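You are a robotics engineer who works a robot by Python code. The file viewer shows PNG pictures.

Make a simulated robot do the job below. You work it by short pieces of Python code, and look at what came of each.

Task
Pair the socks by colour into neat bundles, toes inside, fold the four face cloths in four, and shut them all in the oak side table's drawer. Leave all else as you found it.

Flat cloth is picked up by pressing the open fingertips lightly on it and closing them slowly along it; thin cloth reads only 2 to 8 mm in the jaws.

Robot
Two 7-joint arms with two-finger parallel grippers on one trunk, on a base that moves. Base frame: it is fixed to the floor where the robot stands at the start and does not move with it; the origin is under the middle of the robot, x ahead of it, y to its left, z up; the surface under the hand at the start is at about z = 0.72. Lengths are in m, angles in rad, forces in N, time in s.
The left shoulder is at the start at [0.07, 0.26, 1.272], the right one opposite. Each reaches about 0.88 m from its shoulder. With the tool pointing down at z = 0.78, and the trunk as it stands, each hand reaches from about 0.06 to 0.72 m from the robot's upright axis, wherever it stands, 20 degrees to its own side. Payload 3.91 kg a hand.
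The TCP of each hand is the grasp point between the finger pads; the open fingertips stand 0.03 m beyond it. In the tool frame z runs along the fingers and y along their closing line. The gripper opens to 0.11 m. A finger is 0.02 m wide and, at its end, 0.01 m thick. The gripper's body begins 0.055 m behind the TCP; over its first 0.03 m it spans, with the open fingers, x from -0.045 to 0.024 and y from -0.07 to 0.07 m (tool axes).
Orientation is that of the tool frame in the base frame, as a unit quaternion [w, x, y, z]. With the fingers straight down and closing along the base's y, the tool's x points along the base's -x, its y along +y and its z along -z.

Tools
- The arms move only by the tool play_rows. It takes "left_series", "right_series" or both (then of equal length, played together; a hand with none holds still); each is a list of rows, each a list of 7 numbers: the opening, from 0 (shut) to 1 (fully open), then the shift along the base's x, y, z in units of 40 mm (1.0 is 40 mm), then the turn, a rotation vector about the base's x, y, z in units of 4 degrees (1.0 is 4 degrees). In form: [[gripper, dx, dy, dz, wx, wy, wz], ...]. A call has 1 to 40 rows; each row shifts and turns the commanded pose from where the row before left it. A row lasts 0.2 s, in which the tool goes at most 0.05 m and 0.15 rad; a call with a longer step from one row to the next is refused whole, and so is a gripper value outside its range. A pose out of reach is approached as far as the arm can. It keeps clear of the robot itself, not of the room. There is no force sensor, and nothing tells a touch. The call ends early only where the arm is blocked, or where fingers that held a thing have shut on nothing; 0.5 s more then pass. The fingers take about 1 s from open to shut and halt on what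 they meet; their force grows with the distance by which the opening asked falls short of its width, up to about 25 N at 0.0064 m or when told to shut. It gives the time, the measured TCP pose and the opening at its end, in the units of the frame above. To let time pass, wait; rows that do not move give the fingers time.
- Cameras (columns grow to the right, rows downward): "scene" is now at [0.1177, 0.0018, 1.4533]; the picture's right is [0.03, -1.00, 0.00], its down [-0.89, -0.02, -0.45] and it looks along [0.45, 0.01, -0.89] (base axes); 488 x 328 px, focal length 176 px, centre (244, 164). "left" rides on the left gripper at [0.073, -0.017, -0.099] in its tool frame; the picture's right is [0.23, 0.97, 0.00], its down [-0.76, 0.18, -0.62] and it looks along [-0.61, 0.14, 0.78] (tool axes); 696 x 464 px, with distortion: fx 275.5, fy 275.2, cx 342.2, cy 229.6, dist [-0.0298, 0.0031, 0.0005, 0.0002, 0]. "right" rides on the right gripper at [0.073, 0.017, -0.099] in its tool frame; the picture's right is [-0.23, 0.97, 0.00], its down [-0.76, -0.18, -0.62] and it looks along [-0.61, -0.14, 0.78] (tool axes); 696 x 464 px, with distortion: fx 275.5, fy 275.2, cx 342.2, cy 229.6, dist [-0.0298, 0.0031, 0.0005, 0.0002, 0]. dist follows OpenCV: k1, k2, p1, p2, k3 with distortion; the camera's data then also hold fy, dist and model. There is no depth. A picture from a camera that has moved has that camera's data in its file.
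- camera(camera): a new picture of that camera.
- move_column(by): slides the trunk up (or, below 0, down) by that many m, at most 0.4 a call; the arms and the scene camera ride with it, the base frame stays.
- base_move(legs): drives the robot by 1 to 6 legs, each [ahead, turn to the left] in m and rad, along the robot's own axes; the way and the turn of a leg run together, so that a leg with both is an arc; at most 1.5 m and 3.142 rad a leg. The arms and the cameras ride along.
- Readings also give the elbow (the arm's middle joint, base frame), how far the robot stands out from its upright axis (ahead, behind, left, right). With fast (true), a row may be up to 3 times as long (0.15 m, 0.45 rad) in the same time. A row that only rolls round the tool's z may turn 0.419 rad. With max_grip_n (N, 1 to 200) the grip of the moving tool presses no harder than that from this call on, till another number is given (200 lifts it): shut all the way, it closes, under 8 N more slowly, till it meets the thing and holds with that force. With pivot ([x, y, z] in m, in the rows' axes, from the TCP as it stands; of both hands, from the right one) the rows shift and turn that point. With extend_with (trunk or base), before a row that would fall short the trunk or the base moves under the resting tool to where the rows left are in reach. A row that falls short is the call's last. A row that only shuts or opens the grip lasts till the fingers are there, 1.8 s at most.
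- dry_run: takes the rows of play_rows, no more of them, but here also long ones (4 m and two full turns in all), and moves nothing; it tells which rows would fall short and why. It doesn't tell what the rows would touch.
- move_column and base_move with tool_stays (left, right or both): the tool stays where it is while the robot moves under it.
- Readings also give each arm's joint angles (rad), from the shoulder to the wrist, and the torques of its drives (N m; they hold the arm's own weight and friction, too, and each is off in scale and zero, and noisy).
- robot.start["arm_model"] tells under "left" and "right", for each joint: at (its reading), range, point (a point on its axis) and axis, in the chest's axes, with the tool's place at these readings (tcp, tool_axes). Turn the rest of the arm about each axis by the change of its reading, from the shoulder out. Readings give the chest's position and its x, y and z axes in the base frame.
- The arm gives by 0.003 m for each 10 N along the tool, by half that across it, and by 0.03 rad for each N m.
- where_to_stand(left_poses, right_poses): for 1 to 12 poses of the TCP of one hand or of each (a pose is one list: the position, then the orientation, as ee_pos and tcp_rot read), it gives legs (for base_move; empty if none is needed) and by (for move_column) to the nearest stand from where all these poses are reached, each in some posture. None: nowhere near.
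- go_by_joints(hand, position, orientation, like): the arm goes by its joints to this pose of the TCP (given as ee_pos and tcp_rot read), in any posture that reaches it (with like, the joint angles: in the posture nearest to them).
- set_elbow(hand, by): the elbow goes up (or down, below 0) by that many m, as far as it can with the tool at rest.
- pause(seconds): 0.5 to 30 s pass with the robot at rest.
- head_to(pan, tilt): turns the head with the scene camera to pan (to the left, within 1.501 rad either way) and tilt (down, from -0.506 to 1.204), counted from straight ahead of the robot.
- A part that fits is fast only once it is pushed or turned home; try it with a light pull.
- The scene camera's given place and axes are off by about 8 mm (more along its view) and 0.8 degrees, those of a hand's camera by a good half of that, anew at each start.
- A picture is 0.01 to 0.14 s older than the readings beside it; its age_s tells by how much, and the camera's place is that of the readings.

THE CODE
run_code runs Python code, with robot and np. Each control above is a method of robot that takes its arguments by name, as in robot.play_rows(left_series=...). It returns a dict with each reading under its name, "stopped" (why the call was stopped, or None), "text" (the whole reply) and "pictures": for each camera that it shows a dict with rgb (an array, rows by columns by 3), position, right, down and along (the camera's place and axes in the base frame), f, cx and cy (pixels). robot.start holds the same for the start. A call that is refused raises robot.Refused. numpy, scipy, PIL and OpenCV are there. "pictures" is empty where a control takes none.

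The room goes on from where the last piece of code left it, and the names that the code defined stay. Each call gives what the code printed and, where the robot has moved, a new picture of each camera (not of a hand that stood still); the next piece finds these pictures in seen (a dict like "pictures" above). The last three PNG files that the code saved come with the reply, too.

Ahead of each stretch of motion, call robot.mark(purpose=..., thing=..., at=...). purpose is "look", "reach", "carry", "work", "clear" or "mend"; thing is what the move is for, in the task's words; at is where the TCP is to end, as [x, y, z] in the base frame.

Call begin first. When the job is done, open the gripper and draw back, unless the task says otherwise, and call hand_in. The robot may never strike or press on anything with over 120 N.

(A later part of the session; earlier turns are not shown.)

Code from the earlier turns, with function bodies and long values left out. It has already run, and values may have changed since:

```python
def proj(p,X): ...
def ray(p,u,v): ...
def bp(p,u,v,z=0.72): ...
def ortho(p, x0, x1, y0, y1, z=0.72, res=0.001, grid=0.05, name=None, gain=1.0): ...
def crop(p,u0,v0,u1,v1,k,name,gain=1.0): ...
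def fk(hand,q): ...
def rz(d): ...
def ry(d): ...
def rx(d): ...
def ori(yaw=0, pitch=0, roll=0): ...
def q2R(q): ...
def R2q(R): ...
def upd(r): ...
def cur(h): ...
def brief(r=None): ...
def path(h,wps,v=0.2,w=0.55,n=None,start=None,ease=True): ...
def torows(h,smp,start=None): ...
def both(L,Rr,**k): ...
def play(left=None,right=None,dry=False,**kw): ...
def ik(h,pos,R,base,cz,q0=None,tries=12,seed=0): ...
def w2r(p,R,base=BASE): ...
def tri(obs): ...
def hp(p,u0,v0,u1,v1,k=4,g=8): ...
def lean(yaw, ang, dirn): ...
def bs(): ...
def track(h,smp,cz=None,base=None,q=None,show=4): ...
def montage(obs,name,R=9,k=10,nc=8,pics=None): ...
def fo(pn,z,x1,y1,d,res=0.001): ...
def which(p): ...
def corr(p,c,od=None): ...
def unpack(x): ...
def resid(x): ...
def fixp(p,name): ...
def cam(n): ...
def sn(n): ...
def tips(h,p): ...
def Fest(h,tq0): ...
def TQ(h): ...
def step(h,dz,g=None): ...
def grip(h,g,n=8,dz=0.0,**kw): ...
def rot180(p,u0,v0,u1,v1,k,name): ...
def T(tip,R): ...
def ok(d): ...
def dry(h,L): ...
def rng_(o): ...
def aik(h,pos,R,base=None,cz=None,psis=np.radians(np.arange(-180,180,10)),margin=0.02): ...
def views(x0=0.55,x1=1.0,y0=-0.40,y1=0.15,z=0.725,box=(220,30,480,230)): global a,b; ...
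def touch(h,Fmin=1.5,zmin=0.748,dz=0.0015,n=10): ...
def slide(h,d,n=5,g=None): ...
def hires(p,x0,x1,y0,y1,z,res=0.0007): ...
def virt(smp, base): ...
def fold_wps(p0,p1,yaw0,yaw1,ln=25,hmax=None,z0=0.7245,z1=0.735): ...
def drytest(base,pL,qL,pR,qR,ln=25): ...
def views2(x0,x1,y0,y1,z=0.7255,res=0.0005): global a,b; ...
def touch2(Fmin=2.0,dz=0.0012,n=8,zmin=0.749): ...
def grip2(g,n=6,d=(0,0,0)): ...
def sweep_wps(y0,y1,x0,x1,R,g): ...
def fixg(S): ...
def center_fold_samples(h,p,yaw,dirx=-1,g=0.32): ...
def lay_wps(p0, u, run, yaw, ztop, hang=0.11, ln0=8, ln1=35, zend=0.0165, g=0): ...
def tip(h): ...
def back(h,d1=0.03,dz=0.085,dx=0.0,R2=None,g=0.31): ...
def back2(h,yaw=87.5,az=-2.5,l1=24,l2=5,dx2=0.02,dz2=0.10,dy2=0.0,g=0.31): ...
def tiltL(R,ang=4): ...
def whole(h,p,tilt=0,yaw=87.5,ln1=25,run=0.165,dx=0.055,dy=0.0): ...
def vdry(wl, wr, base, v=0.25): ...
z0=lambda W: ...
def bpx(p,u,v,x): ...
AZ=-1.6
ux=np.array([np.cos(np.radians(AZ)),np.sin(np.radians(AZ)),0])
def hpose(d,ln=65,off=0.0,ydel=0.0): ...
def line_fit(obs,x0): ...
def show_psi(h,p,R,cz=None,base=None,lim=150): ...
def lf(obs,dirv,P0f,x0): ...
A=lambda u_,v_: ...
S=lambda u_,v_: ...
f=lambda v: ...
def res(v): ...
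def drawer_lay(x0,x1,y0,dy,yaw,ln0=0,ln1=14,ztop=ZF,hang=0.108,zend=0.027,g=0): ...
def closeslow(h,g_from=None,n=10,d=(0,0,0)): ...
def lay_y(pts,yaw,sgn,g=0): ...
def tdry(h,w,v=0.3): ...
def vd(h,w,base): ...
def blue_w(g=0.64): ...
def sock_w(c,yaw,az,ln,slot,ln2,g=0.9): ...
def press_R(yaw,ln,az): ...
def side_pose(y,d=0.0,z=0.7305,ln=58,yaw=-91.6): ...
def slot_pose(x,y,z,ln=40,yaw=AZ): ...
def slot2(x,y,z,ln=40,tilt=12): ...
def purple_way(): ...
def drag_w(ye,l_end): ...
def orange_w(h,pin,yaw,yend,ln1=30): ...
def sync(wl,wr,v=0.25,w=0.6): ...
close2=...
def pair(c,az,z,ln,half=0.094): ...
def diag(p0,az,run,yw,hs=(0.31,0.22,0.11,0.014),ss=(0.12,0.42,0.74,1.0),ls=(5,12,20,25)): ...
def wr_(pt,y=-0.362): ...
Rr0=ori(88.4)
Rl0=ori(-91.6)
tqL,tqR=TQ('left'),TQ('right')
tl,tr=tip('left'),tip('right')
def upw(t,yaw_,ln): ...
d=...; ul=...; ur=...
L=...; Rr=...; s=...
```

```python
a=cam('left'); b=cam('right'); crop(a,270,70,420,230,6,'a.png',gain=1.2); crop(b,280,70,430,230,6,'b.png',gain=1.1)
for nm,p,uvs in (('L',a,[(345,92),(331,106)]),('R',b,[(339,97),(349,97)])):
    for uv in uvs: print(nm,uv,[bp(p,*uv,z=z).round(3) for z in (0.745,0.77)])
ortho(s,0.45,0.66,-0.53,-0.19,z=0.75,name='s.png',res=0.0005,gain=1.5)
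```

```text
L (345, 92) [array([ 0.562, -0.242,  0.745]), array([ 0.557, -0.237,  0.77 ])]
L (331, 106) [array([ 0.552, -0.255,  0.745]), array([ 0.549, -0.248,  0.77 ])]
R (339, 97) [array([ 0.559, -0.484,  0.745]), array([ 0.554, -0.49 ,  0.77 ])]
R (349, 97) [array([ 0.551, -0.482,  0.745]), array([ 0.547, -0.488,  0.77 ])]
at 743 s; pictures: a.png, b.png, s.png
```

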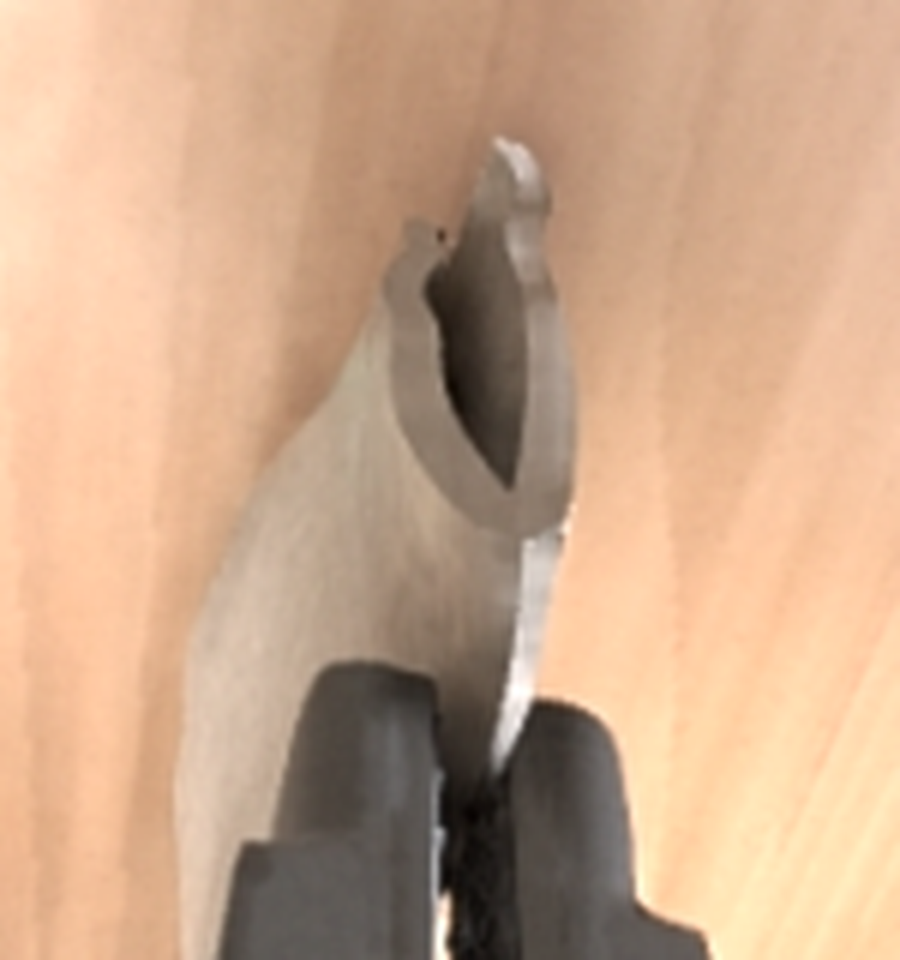

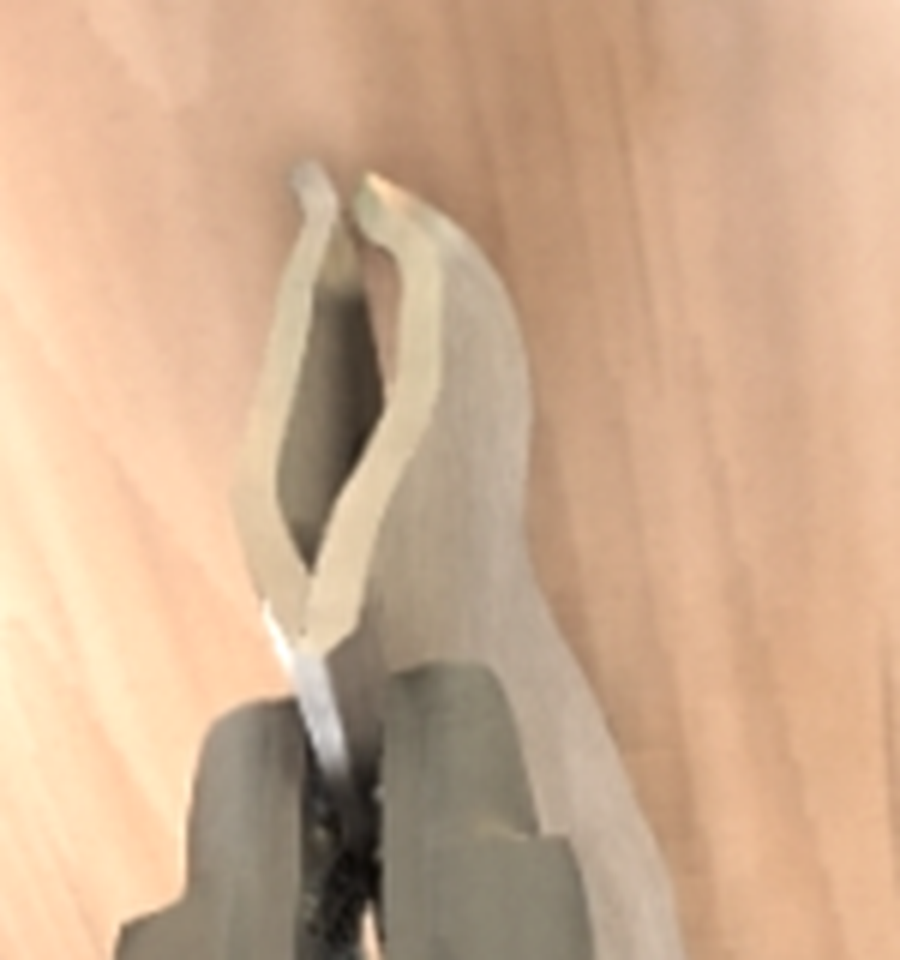

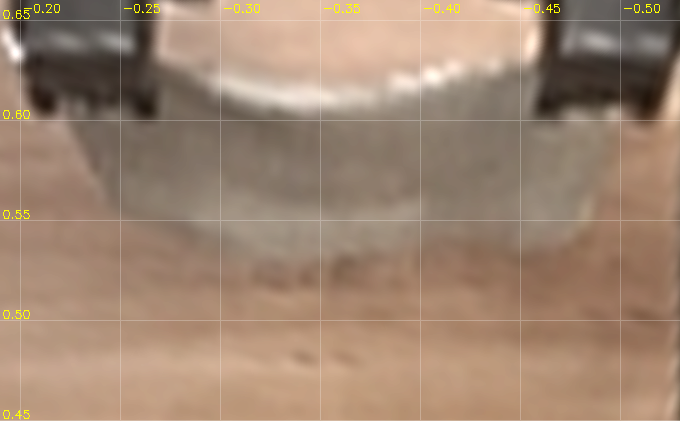

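```python
ll=lay_wps(tip('left')+[0,0.002,0],-ux[:2],0.165,-91.6,0.7205,ln0=8,ln1=28); lr=lay_wps(tip('right')+[0,-0.003,0],-ux[:2],0.165,88.4,0.7205,ln0=8,ln1=28)
L,Rr=both(ll,lr,v=0.11); d=play(L,Rr,dry=True)
if ok(d):
    robot.mark(purpose='work',thing='white face cloth (first fold)',at=[float(x) for x in ll[-1][0]])
    play(L,Rr); brief(); views2(0.32,0.58,-0.55,-0.19,res=0.0005)
```

```text
dry: [12, 12] every row is in reach
left err mm [-0.6 -0.9  0. ] deg 0.3
right err mm [ 0.4  0.6 -0.3] deg 0.55
t 746.2 stopped None base [-0.0033, -0.3297, -0.167] chest z 1.3358
left [0.3698, -0.2633, 0.7635] z [ 0.465 -0.014 -0.885] y [ 0.885 -0.027  0.465] gap 0.0043 
   q [0.883, 0.264, -1.991, 1.756, -1.079, -1.244, 1.576] tq [15.49, -0.38, 4.99, 3.55, 0.04, -0.41, -0.1] elb [0.395, -0.061, 1.089]
right [0.369, -0.4565, 0.7632] z [ 0.473 -0.01  -0.881] y [-0.881  0.033 -0.473] gap 0.0046 
   q [0.567, 0.37, -1.588, 1.707, -0.236, -1.26, 0.136] tq [10.08, 0.7, 6.24, 6.94, 0.61, -0.44, -0.08] elb [0.198, -0.737, 1.029]
at 746 s; pictures: scene, right, left, a.png, b.png
```

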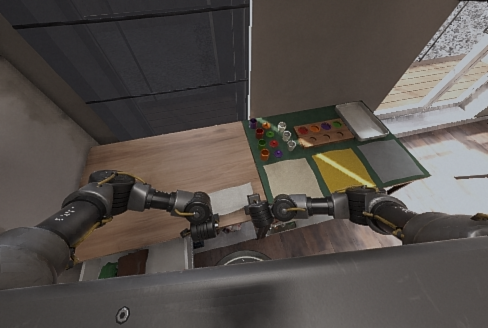

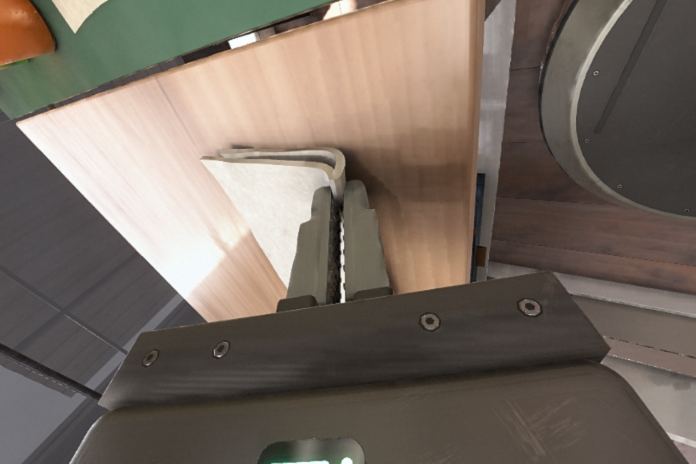

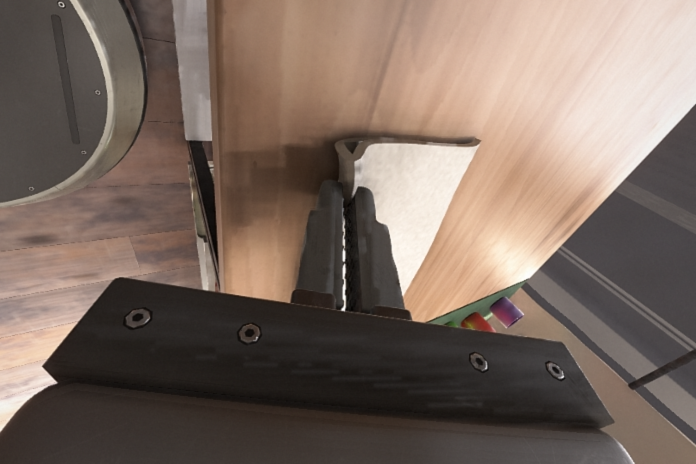

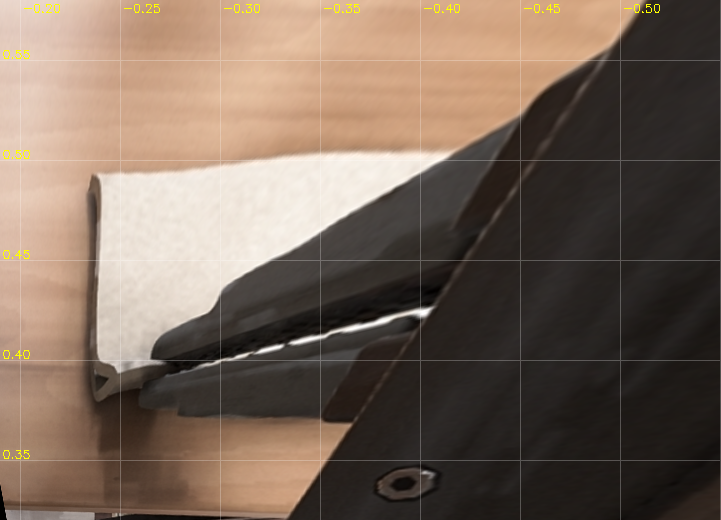

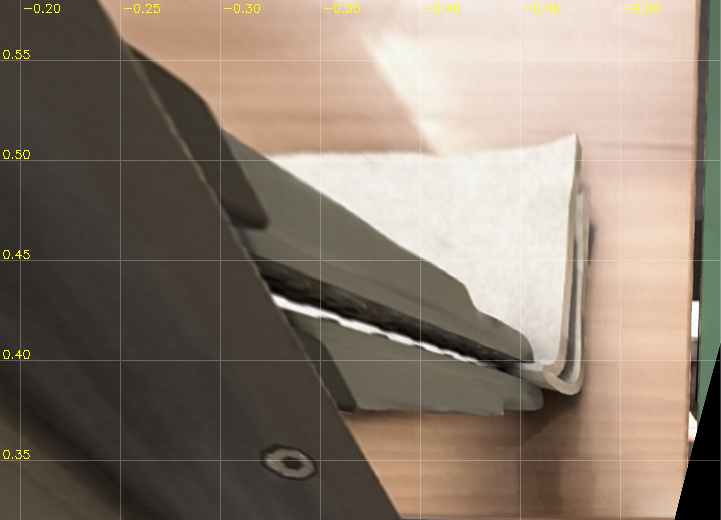

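```python
kw=dict(az=AZ,l1=21,l2=12,dx2=0.04,dz2=0.09)
wl=back2('left',yaw=-91.6,**kw); wr=back2('right',yaw=88.4,**kw)
L,Rr=both(wl,wr,v=0.15); d=play(L,Rr,dry=True)
if ok(d):
    robot.mark(purpose='clear',thing='white face cloth',at=[float(x) for x in wl[-1][0]])
    grip2(0.22,n=2,d=(0,0,0.002))
    wl=back2('left',yaw=-91.6,**kw); wr=back2('right',yaw=88.4,**kw)
    L,Rr=both(wl,wr,v=0.15); play(L,Rr); brief()
    views2(0.32,0.58,-0.55,-0.19,res=0.0005)
```

```text
dry: [5, 5] every row is in reach
left err mm [0.1 0.1 0.8] deg 0.3
right err mm [-0.7 -0.4  0.7] deg 0.41
t 749.5 stopped None base [-0.0033, -0.3297, -0.167] chest z 1.3362
left [0.4182, -0.2643, 0.8591] z [ 0.21  -0.001 -0.978] y [ 0.977 -0.025  0.21 ] gap 0.0343 
   q [1.234, 0.288, -1.965, 1.904, -1.25, -0.67, 1.754] tq [18.75, -0.58, 6.81, 2.0, -0.21, -0.14, -0.05] elb [0.461, -0.062, 1.202]
right [0.4161, -0.458, 0.8585] z [ 0.202 -0.008 -0.979] y [-0.979  0.023 -0.203] gap 0.0338 
   q [0.124, -0.112, -0.372, 1.77, -0.609, -1.763, -0.742] tq [8.48, -4.44, 0.18, 8.74, 0.08, -0.06, -0.03] elb [0.106, -0.558, 0.968]
at 750 s; pictures: scene, right, left, a.png, b.png
```

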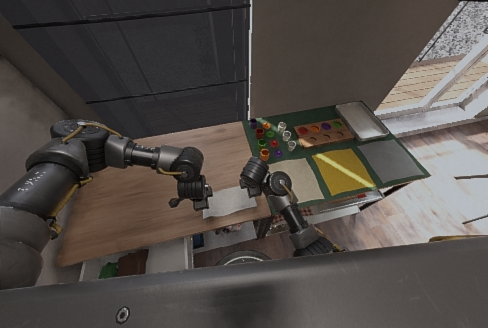

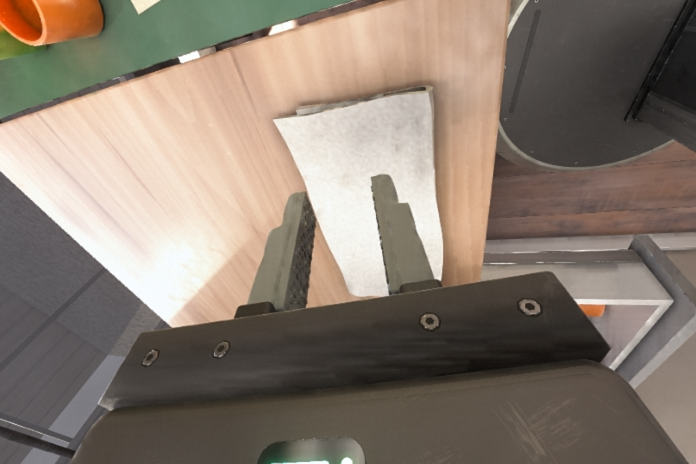

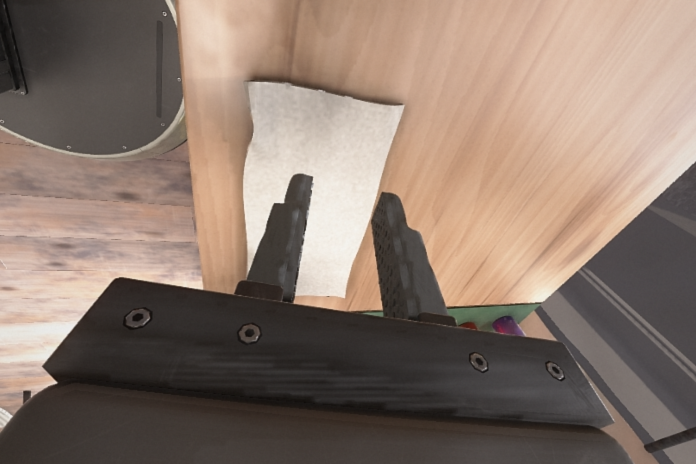

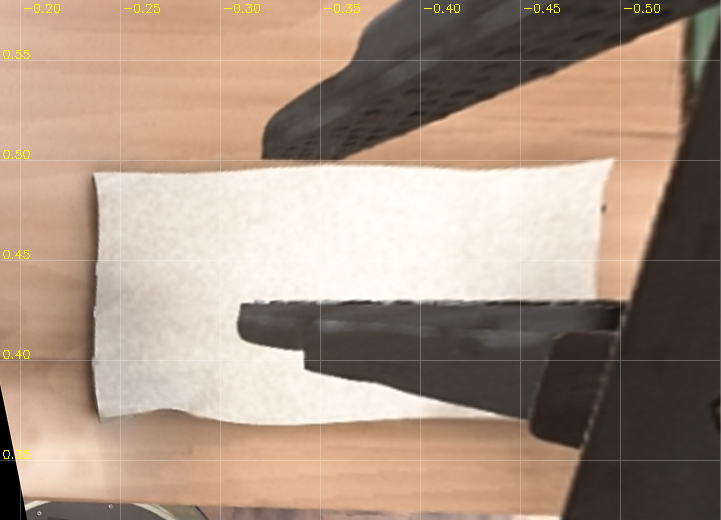

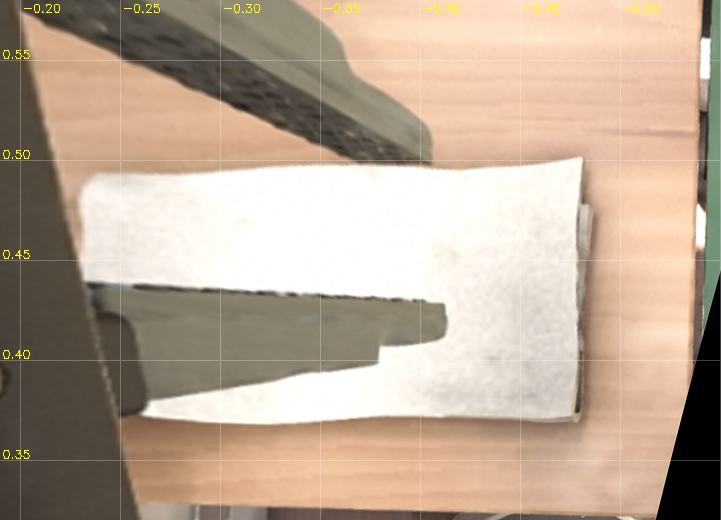

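```python
crop(b,260,70,450,150,5,'b.png',gain=0.95); crop(a,230,60,420,140,5,'a.png')
```

```text
at 750 s; pictures: b.png, a.png
```

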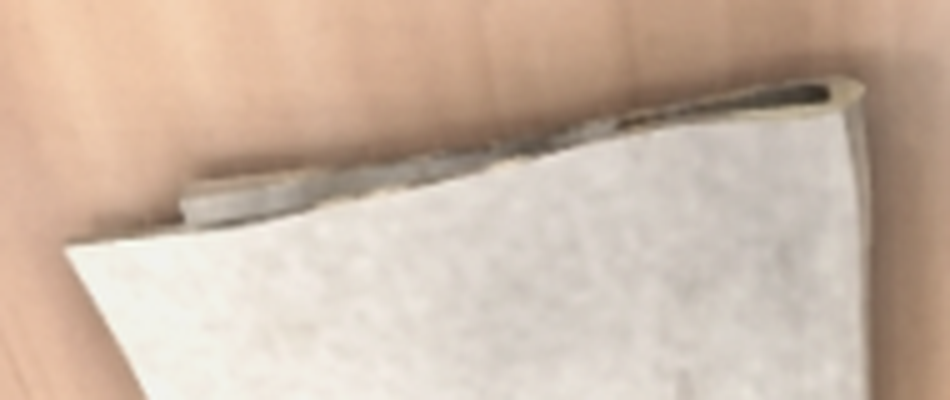

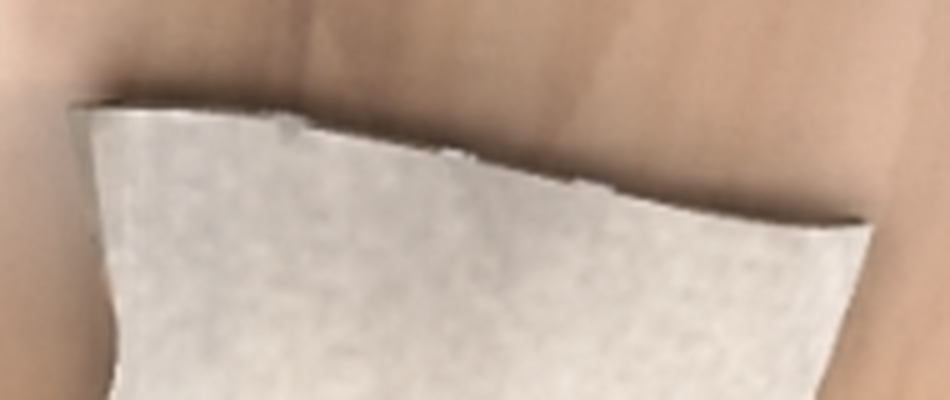

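```python
yaw=-181.3; Rv=ori(yaw); y0=-1.6
PX,PY=0.429,-0.367
w_app=[(np.array([0.425,-0.32,0.84]),lean(-145,5,AZ),0.52),(np.array([PX,PY,0.80]),Rv,0.64),(np.array([PX,PY,0.785]),Rv,0.64)]
w_lift=[(np.array([PX,PY,0.755]),Rv,0),(np.array([PX,PY,0.83]),Rv,0),(np.array([PX-0.005,PY+0.02,0.88]),ori(-175),0)]
w_car=[(np.array([0.38,-0.18,0.89]),ori(-120),0),(np.array([0.30,-0.02,0.89]),ori(-55),0),(np.array([0.26,0.08,0.87]),ori(y0),0)]
def wlay(x): return lay_y([(x-0.02,0.105,0.765,0),(x-0.015,0.105,0.706,0),(x-0.005,0.06,0.682,3),(x,0.012,0.657,9),(x,-0.034,0.631,15),(x,-0.066,0.608,20)],y0,-1)
w_lay=wlay(0.276)
tdry('left',w_app+w_lift); tdry('left',w_app+w_lift+w_car); tdry('left',w_app+w_lift+w_car+w_lay)
for p,R,g in [w_app[-1]]+w_car+w_lay: show_psi('left',p,R,lim=180)
```

```text
left 22 every row is in reach
left 27 every row is in reach
left 31 every row is in reach
[ 0.429 -0.367  0.785] [(0, 0.0, -1.67, -2.4, [0.2, -0.16, 0.97]), (60, -1.4, -0.76, -0.5, [0.39, -0.14, 1.08]), (80, -1.24, -0.51, -0.3, [0.42, -0.14, 1.12]), (100, -1.05, -0.31, -0.1, [0.44, -0.16, 1.17]), (120, -0.82, -0.14, 0.1, [0.45, -0.2, 1.21])]
[ 0.38 -0.18  0.89] [(100, -1.31, -0.49, 1.2, [0.45, 0.04, 1.22]), (120, -0.98, -0.45, 1.2, [0.47, -0.0, 1.28])]
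[ 0.3  -0.02  0.89] [(-120, 1.08, -0.69, 1.8, [0.47, -0.17, 1.24]), (-100, 1.44, -0.67, 1.8, [0.43, -0.21, 1.18]), (100, -1.44, -0.67, 1.9, [0.29, 0.21, 1.18]), (120, -1.08, -0.69, 1.9, [0.34, 0.2, 1.24])]
[0.26 0.08 0.87] [(-120, 1.01, -0.64, 2.4, [0.46, 0.0, 1.24]), (-100, 1.35, -0.66, 2.4, [0.45, -0.05, 1.18]), (-20, -0.39, -1.99, -0.8, [0.13, -0.18, 0.97]), (0, -0.0, -1.98, -0.9, [0.06, -0.14, 0.96]), (20, 0.39, -1.99, -0.9, [0.01, -0.07, 0.97]), (100, -1.35, -0.66, 2.2, [0.11, 0.26, 1.18]), (120, -1.01, -0.64, 2.2, [0.17, 0.28, 1.24]), (140, -0.67, -0.63, 2.2, [0.23, 0.27, 1.29])]
[0.256 0.105 0.795] [(-100, 1.14, -0.71, 2.7, [0.43, -0.04, 1.14]), (-80, 1.42, -0.8, 2.7, [0.39, -0.09, 1.09]), (-40, -1.41, -1.86, -0.4, [0.23, -0.15, 0.98]), (-20, -0.81, -1.77, -0.6, [0.15, -0.17, 0.97]), (0, -0.0, -1.74, -0.9, [0.07, -0.14, 0.96]), (20, 0.81, -1.77, -1.3, [0.02, -0.07, 0.97]), (40, 1.41, -1.86, -1.5, [0.01, 0.01, 0.98]), (80, -1.42, -0.8, 1.7, [0.03, 0.19, 1.09]), (100, -1.14, -0.71, 1.7, [0.07, 0.24, 1.14]), (120, -0.85, -0.63, 1.9, [0.12, 0.26, 1.19]), (140, -0.57, -0.58, 2.0, [0.19, 0.27, 1.23]), (160, -0.29, -0.55, 2.1, [0.27, 0.25, 1.26])]
[0.261 0.105 0.736] [(-100, 0.96, -0.72, 2.9, [0.41, -0.06, 1.11]), (60, -1.38, -1.01, 1.2, [0.02, 0.1, 1.02]), (80, -1.18, -0.85, 1.3, [0.03, 0.16, 1.06]), (100, -0.96, -0.72, 1.5, [0.07, 0.21, 1.11]), (120, -0.73, -0.61, 1.7, [0.12, 0.24, 1.15]), (140, -0.49, -0.54, 1.9, [0.19, 0.25, 1.18]), (160, -0.25, -0.5, 2.0, [0.27, 0.23, 1.21])]
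[0.271 0.058 0.712] [(-100, 0.8, -0.79, -3.0, [0.38, -0.15, 1.08]), (-80, 0.97, -0.91, -2.7, [0.32, -0.19, 1.04]), (-60, 1.11, -1.05, -2.5, [0.25, -0.21, 1.01]), (-40, 1.16, -1.21, -2.2, [0.17, -0.19, 0.98]), (-20, 0.95, -1.36, -1.6, [0.09, -0.16, 0.97]), (0, 0.28, -1.42, -0.9, [0.03, -0.14, 0.97]), (20, -0.47, -1.41, -0.2, [0.01, -0.1, 0.97]), (40, -1.11, -1.29, 0.7, [0.01, -0.01, 0.98]), (60, -1.15, -1.13, 1.1, [0.02, 0.08, 1.01]), (80, -1.04, -0.97, 1.4, [0.05, 0.15, 1.04]), (100, -0.88, -0.84, 1.6, [0.1, 0.2, 1.08]), (120, -0.69, -0.73, 1.8, [0.17, 0.22, 1.12]), (140, -0.49, -0.66, 2.0, [0.25, 0.22, 1.15]), (160, -0.27, -0.61, 2.3, [0.32, 0.19, 1.17])]
[0.276 0.007 0.687] [(-120, 0.4, -0.69, -2.6, [0.36, -0.22, 1.09]), (-20, 0.75, -1.21, -1.1, [0.03, -0.15, 0.97]), (0, 0.55, -1.27, -0.7, [-0.0, -0.1, 0.97]), (20, 0.31, -1.3, -0.3, [-0.01, -0.06, 0.98]), (40, -0.0, -1.31, 0.0, [-0.02, -0.02, 0.98]), (60, -0.51, -1.28, 0.7, [0.01, 0.05, 1.0]), (80, -0.83, -1.14, 1.4, [0.08, 0.13, 1.03]), (100, -0.82, -0.99, 1.8, [0.16, 0.17, 1.06]), (120, -0.71, -0.86, 2.2, [0.25, 0.17, 1.1]), (140, -0.56, -0.76, 2.4, [0.33, 0.14, 1.12])]
[ 0.276 -0.042  0.66 ] [(-40, 0.9, -0.98, -1.0, [0.03, -0.17, 0.98]), (-20, 0.88, -1.11, -0.7, [0.01, -0.1, 0.97]), (0, 0.77, -1.21, -0.4, [0.01, -0.05, 0.97]), (20, 0.6, -1.27, -0.1, [0.02, -0.01, 0.98]), (40, 0.37, -1.31, 0.2, [0.03, 0.03, 0.98]), (60, -0.01, -1.32, 0.7, [0.05, 0.06, 0.99]), (80, -0.78, -1.21, 1.7, [0.15, 0.11, 1.02]), (100, -0.9, -1.01, 2.3, [0.26, 0.11, 1.05]), (120, -0.82, -0.83, 2.6, [0.33, 0.08, 1.08]), (140, -0.67, -0.7, 2.9, [0.39, 0.01, 1.1])]
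[ 0.276 -0.076  0.636] [(-40, 0.99, -0.89, -0.8, [0.04, -0.16, 0.97]), (-20, 1.0, -1.07, -0.5, [0.04, -0.09, 0.96]), (0, 0.89, -1.21, -0.2, [0.05, -0.04, 0.96]), (20, 0.68, -1.3, 0.2, [0.06, 0.0, 0.97]), (40, 0.4, -1.35, 0.5, [0.08, 0.03, 0.98]), (60, -0.14, -1.36, 1.1, [0.11, 0.06, 0.99]), (80, -0.95, -1.16, 2.2, [0.23, 0.06, 1.01]), (100, -0.99, -0.91, 2.6, [0.31, 0.03, 1.04]), (120, -0.89, -0.7, 3.0, [0.36, -0.02, 1.06])]
at 750 s; pictures: scene
```

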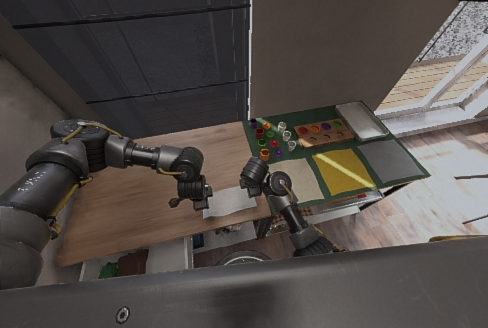

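```python
PX,PY=0.432,-0.367
w_app=[(np.array([0.427,-0.32,0.84]),lean(-145,5,AZ),0.52),(np.array([PX,PY,0.80]),Rv,0.64),(np.array([PX,PY,0.78]),Rv,0.64)]
wr=[(np.array([0.38,-0.58,0.90]),lean(75,14,AZ),0.31),(np.array([0.37,-0.61,0.91]),lean(70,14,AZ),0.31)]
L,Rr=both(w_app,wr,v=0.2,w=0.7)
d=play(L,Rr,dry=True)
if ok(d):
    robot.mark(purpose='reach',thing='white face cloth (second fold)',at=[PX,PY,0.757])
    play(L,Rr); brief()
    a=cam('left'); ortho(a,0.32,0.54,-0.52,-0.20,z=0.7275,name='a.png',res=0.0004)
```

```text
dry: [15, 15] every row is in reach
left err mm [-0.8  0.3 -0.8] deg 0.37
right err mm [ 0.1 -0.1  0.2] deg 0.34
t 753.2 stopped None base [-0.0033, -0.3297, -0.167] chest z 1.3355
left [0.4312, -0.3667, 0.7792] z [-0.006  0.002 -1.   ] y [-0.024 -1.    -0.002] gap 0.0694 
   q [1.216, -0.04, -2.173, 1.314, -0.925, -0.199, -0.038] tq [21.19, -1.83, 6.14, 0.89, -0.04, -0.08, -0.03] elb [0.443, -0.182, 1.189]
right [0.3701, -0.6101, 0.9102] z [ 0.246 -0.004 -0.969] y [-0.912  0.338 -0.233] gap 0.0338 
   q [-0.026, -0.161, 0.079, 2.152, -0.319, -1.885, -1.197] tq [6.76, -1.7, -0.55, 8.11, -0.05, -0.04, -0.01] elb [0.053, -0.545, 0.961]
at 753 s; pictures: scene, right, left, a.png
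```

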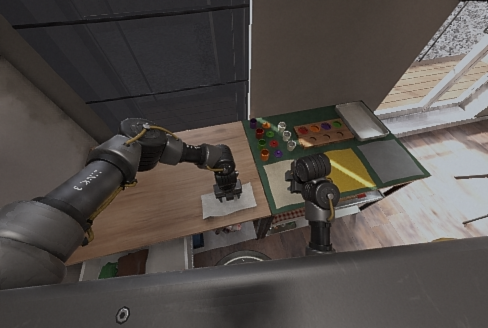

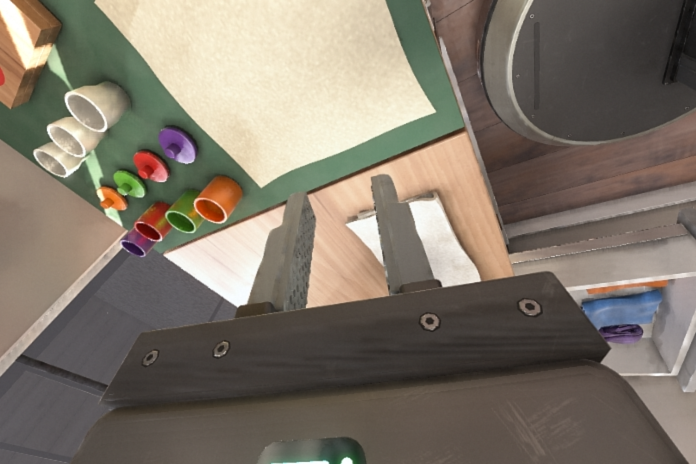

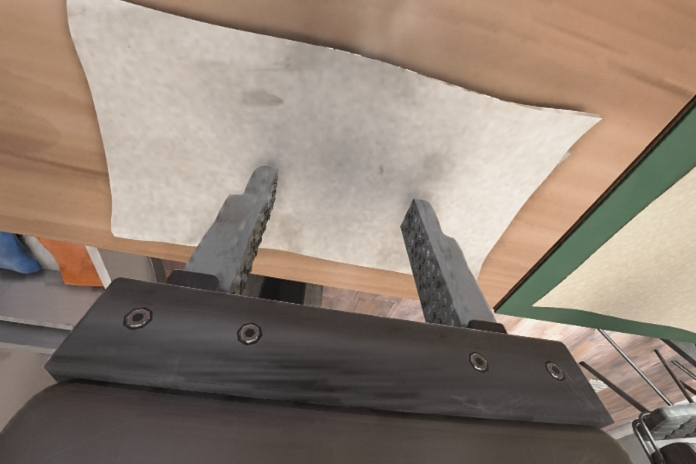

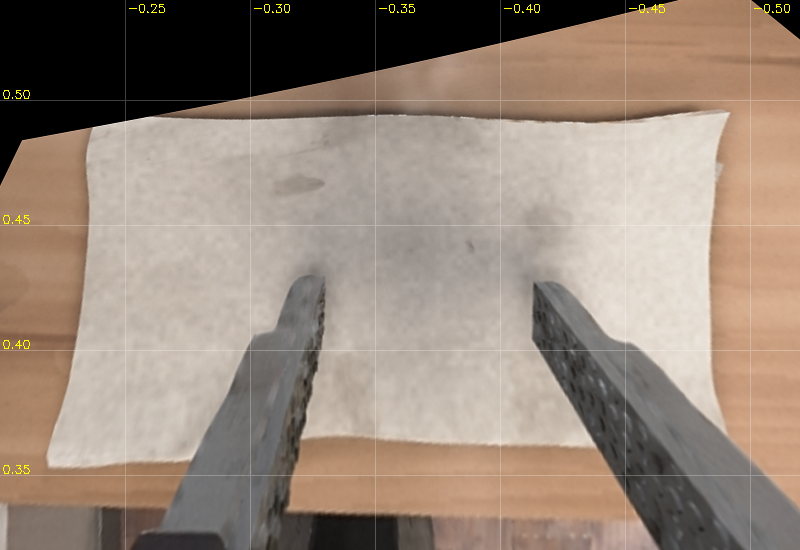

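```python
PX=0.430
play(path('left',[(np.array([PX,PY,0.761]),Rv,0.66)],v=0.08))
tq0=TQ('left'); step('left',-0.004); print(cur('left')[0],Fest('left',tq0))
if Fest('left',tq0)<2.8: step('left',-0.001); print(cur('left')[0],Fest('left',tq0))
```

```text
left err mm [ 0.2 -0.1  0. ] deg 0.24
[ 0.4304 -0.3672  0.758 ] 2.8607815711509135
at 755 s; pictures: scene, left
```

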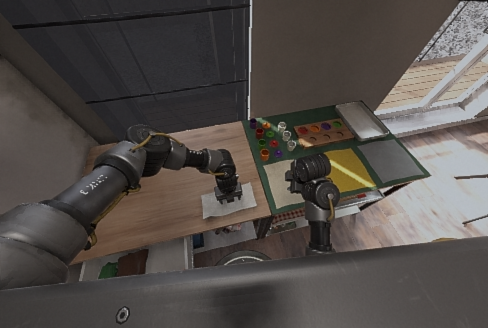

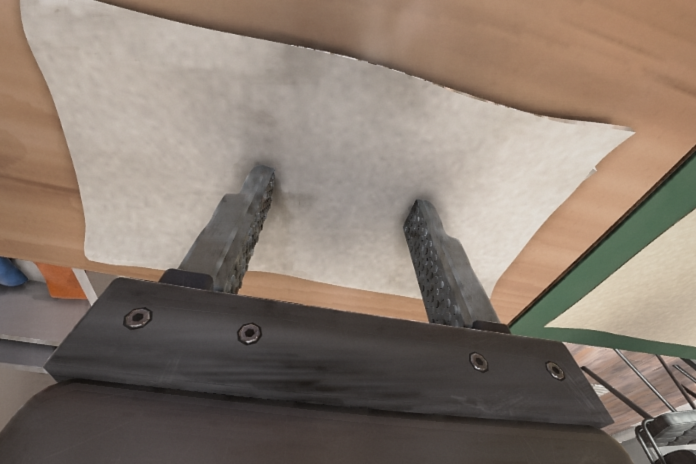

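```python
robot.mark(purpose='work',thing='white face cloth (second fold)',at=[PX,PY,0.757])
step('left',-0.001); print(cur('left')[0],Fest('left',tq0))
closeslow('left',n=11); brief()
```

```text
[ 0.4303 -0.3672  0.7573] 3.24896426109065
t 761.2 stopped None base [-0.0033, -0.3297, -0.167] chest z 1.3354
left [0.431, -0.3676, 0.758] z [-0.    -0.002 -1.   ] y [-0.02  -1.     0.002] gap 0.0111 
   q [1.171, -0.054, -2.189, 1.239, -0.89, -0.199, -0.079] tq [18.18, -2.25, 4.71, 0.3, -0.22, -0.29, -0.05] elb [0.435, -0.186, 1.173]
right [0.3699, -0.6101, 0.9103] z [ 0.247 -0.003 -0.969] y [-0.912  0.338 -0.234] gap 0.0338 
   q [-0.026, -0.161, 0.077, 2.152, -0.319, -1.885, -1.196] tq [6.34, -1.12, -0.43, 8.08, 0.01, -0.01, -0.09] elb [0.053, -0.545, 0.961]
at 761 s; pictures: scene, left
```

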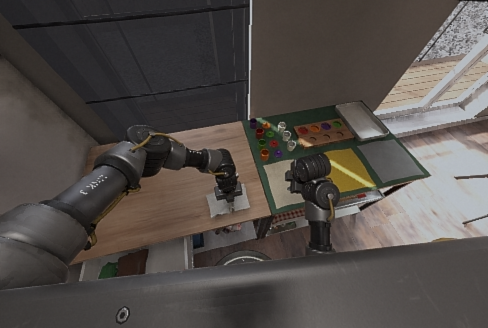

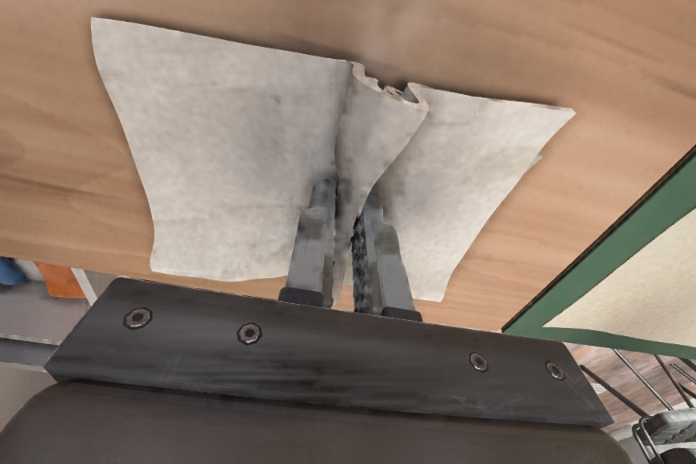

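```python
w1=[(np.array([PX,PY,0.83]),Rv,0),(np.array([PX-0.003,PY+0.015,0.885]),ori(-176),0),(np.array([0.38,-0.18,0.895]),ori(-120),0),(np.array([0.30,-0.02,0.895]),ori(-55),0),(np.array([0.255,0.09,0.87]),ori(y0),0)]
L=path('left',w1,v=0.14,w=0.6); d=play(L,dry=True)
if ok(d):
    robot.mark(purpose='carry',thing='white face cloth',at=[0.28,-0.076,0.636])
    play(L); brief()
    a=cam('left'); ortho(a,0.12,0.42,-0.16,0.30,z=0.585,name='a.png',res=0.0005)
    s=cam('scene'); crop(s,60,190,200,300,7,'s.png',gain=1.7)
```

```text
dry: [36] every row is in reach
left err mm [-0.5  0.7 -1.8] deg 0.2
t 768.9 stopped None base [-0.0033, -0.3297, -0.167] chest z 1.3353
left [0.2545, 0.0907, 0.8682] z [-0.002 -0.002 -1.   ] y [ 0.026  1.    -0.002] gap 0.0092 
   q [1.059, 1.47, -2.107, 2.239, -0.661, -0.609, 2.187] tq [5.44, 8.79, 3.7, 3.64, -0.01, -0.07, 0.08] elb [0.216, 0.275, 1.29]
right [0.3704, -0.6099, 0.91] z [ 0.246 -0.004 -0.969] y [-0.912  0.338 -0.233] gap 0.0338 
   q [-0.026, -0.161, 0.079, 2.152, -0.319, -1.885, -1.197] tq [6.17, -0.68, -0.65, 8.1, 0.02, -0.03, -0.05] elb [0.053, -0.545, 0.961]
at 769 s; pictures: scene, left, a.png, s.png
```

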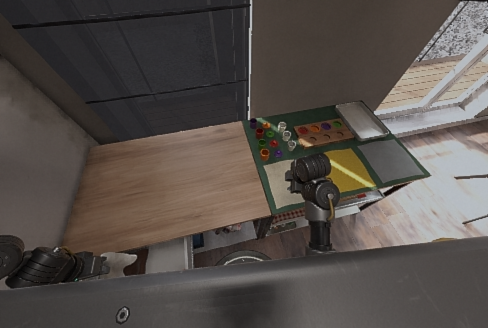

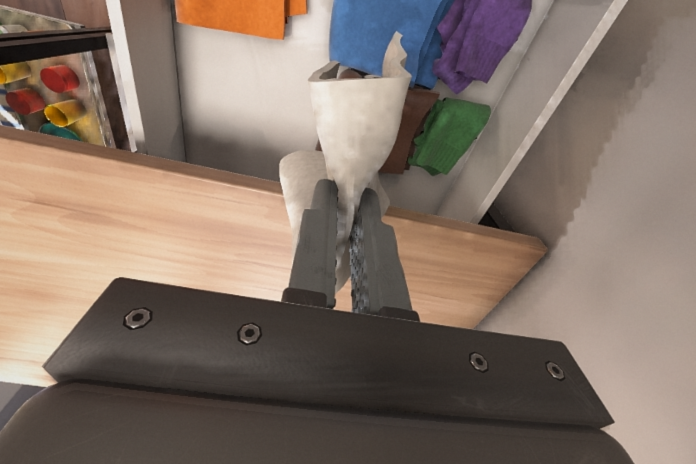

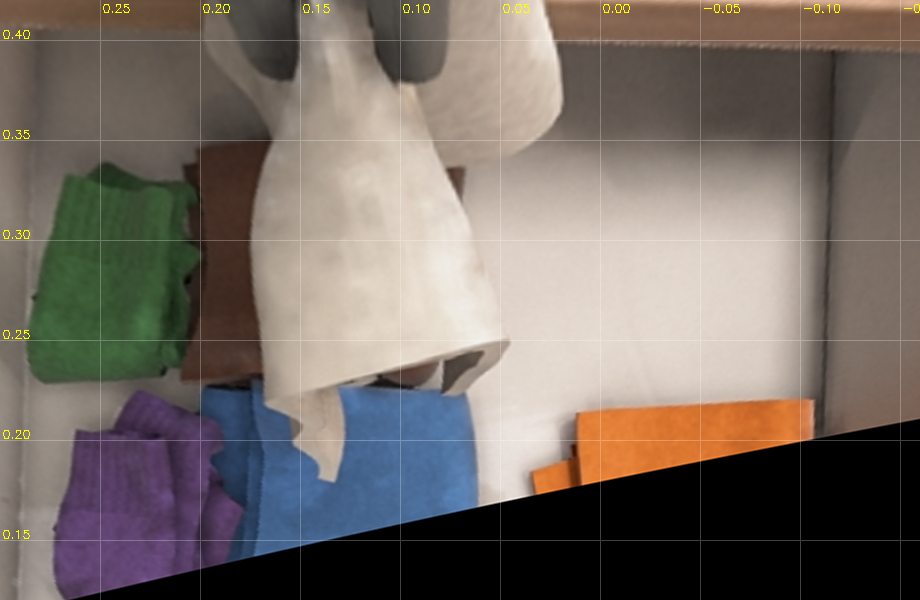

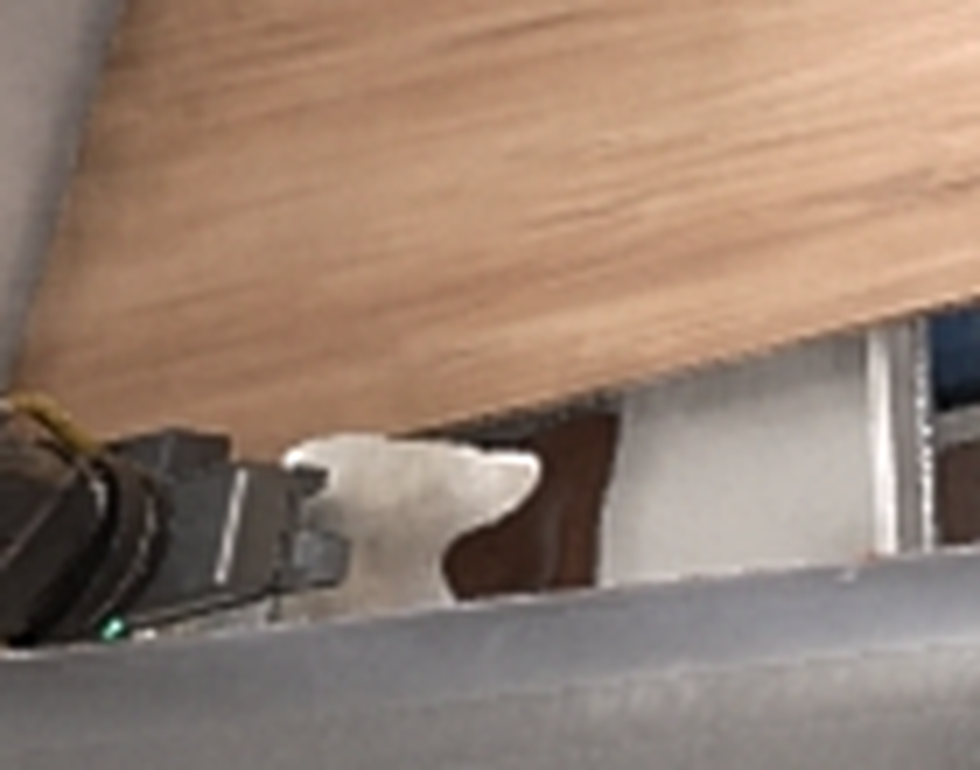

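```python
crop(a,260,10,440,300,4,'a.png',gain=1.15)
b=cam('right'); crop(b,480,200,696,420,4,'b.png',gain=1.1)
```

```text
at 770 s; pictures: a.png, b.png
```

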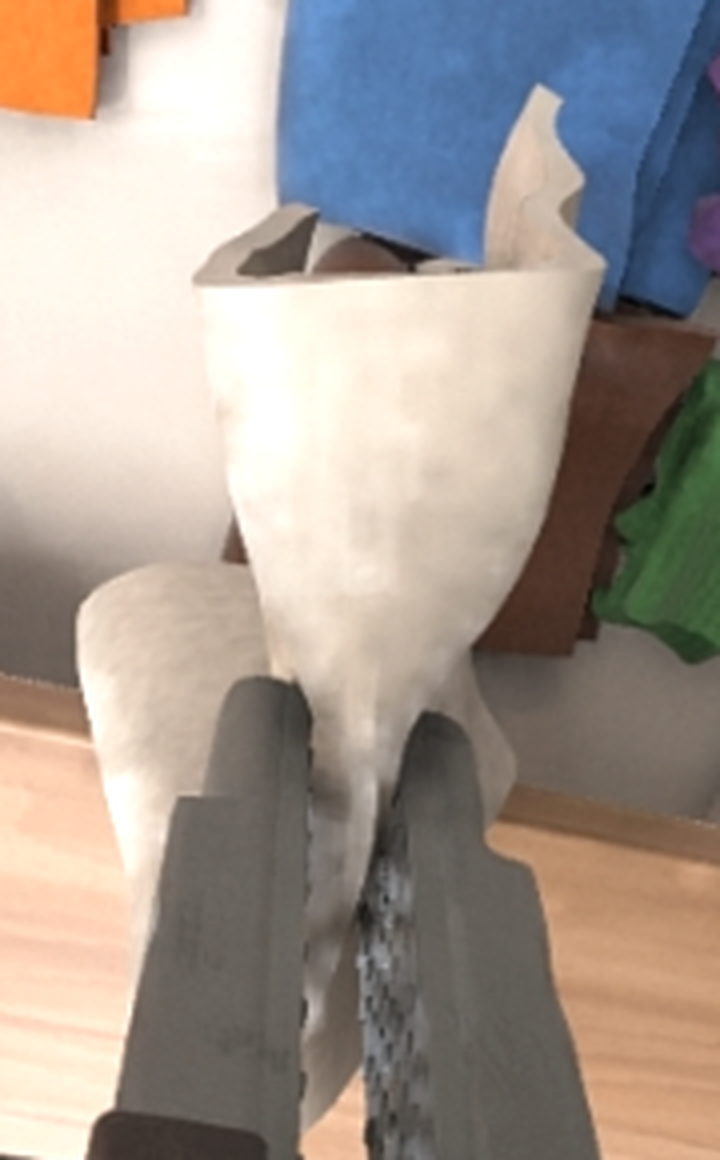

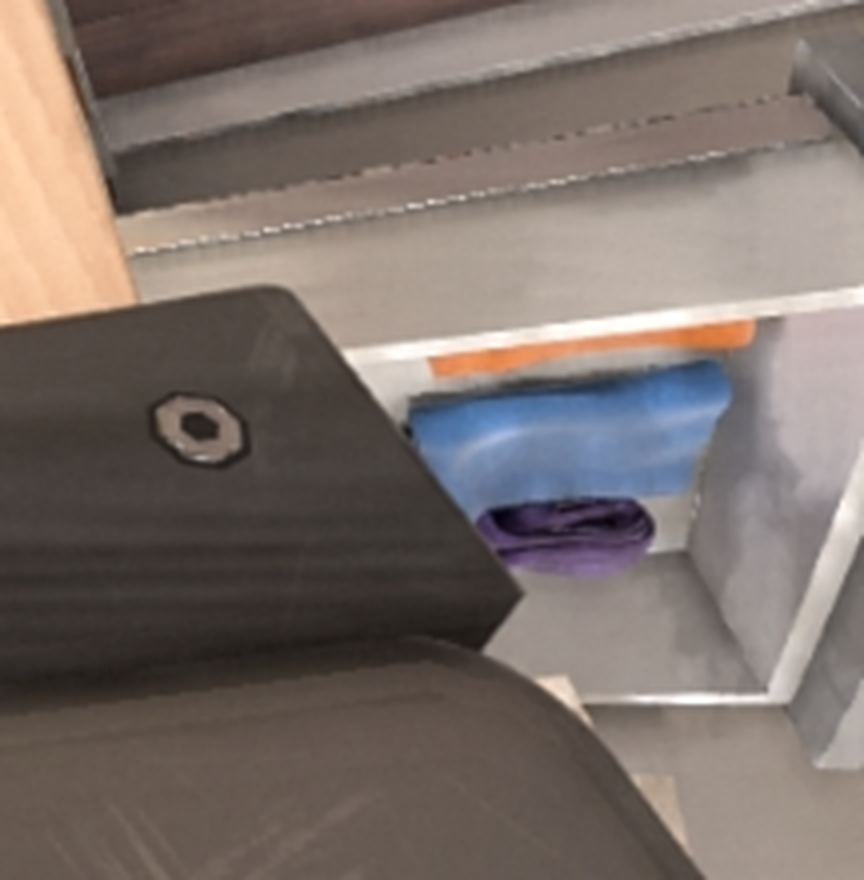

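```python
w2=lay_y([(0.257,0.097,0.77,0),(0.264,0.097,0.706,0),(0.273,0.074,0.681,2),(0.279,0.02,0.657,8),(0.280,-0.03,0.632,15),(0.279,-0.066,0.608,20)],y0,-1)
d=play(path('left',w2,v=0.11),dry=True)
if ok(d):
    play(path('left',w2[:4],v=0.11)); brief()
    a=cam('left'); ortho(a,0.15,0.42,-0.16,0.30,z=0.585,name='a.png',res=0.0005)
```

```text
dry: [19] every row is in reach
left err mm [-0.1 -0.2 -0. ] deg 0.28
t 772.6 stopped None base [-0.0033, -0.3297, -0.167] chest z 1.3357
left [0.2788, 0.0156, 0.6867] z [ 0.002  0.144 -0.99 ] y [0.028 0.989 0.144] gap 0.0092 
   q [0.738, 0.855, -2.07, 1.705, -0.543, -0.735, 2.379] tq [9.99, 8.66, 2.44, 3.41, -0.35, -0.14, 0.01] elb [0.318, 0.151, 1.127]
right [0.3704, -0.6101, 0.9099] z [ 0.246 -0.004 -0.969] y [-0.912  0.338 -0.233] gap 0.0338 
   q [-0.026, -0.159, 0.079, 2.15, -0.321, -1.883, -1.196] tq [6.21, -1.76, -0.18, 8.17, 0.04, -0.06, -0.07] elb [0.053, -0.545, 0.961]
at 773 s; pictures: scene, left, a.png
```

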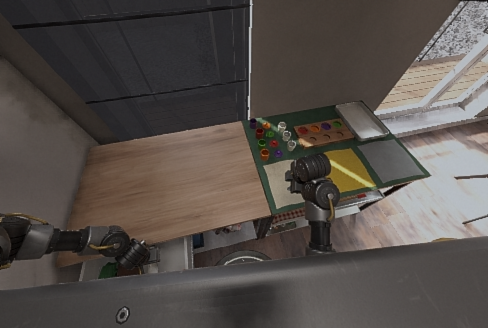

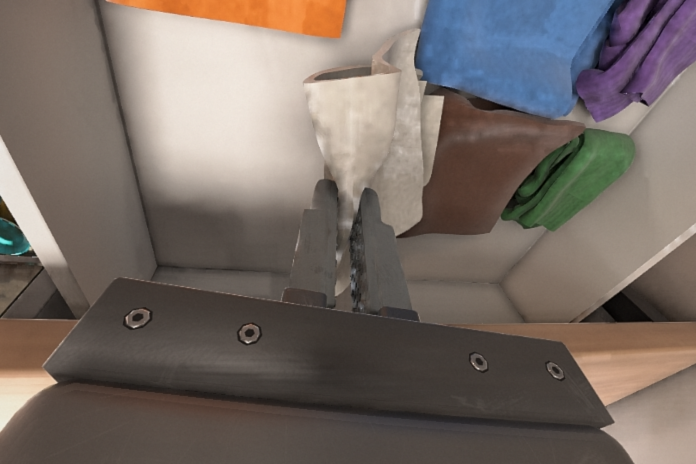

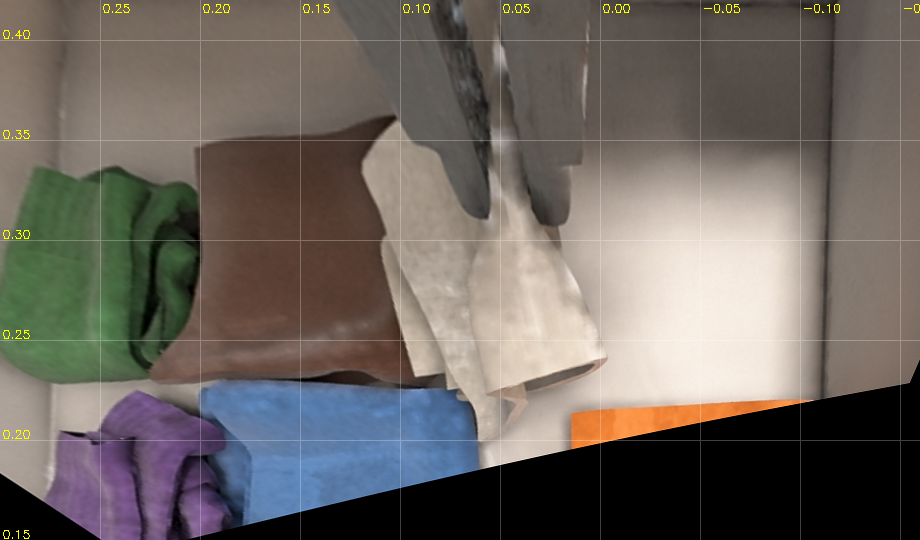

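```python
play(path('left',w2[4:],v=0.09)); brief()
a=cam('left'); ortho(a,0.15,0.42,-0.16,0.24,z=0.585,name='a.png',res=0.0005)
```

```text
left err mm [-0.2 -0.3  0. ] deg 0.34
t 774.6 stopped None base [-0.0033, -0.3297, -0.167] chest z 1.336
left [0.2785, -0.0766, 0.6362] z [ 0.011  0.337 -0.941] y [0.029 0.941 0.337] gap 0.0092 
   q [0.616, 0.463, -1.901, 1.386, -0.976, -0.862, 2.695] tq [11.11, 4.1, 2.99, 3.33, -0.56, -0.2, -0.02] elb [0.322, 0.024, 1.043]
right [0.3705, -0.6102, 0.9098] z [ 0.246 -0.004 -0.969] y [-0.912  0.338 -0.233] gap 0.0338 
   q [-0.026, -0.159, 0.079, 2.15, -0.321, -1.881, -1.196] tq [6.31, -1.43, -0.23, 8.33, 0.09, -0.1, -0.08] elb [0.053, -0.545, 0.961]
at 775 s; pictures: scene, left, a.png
```

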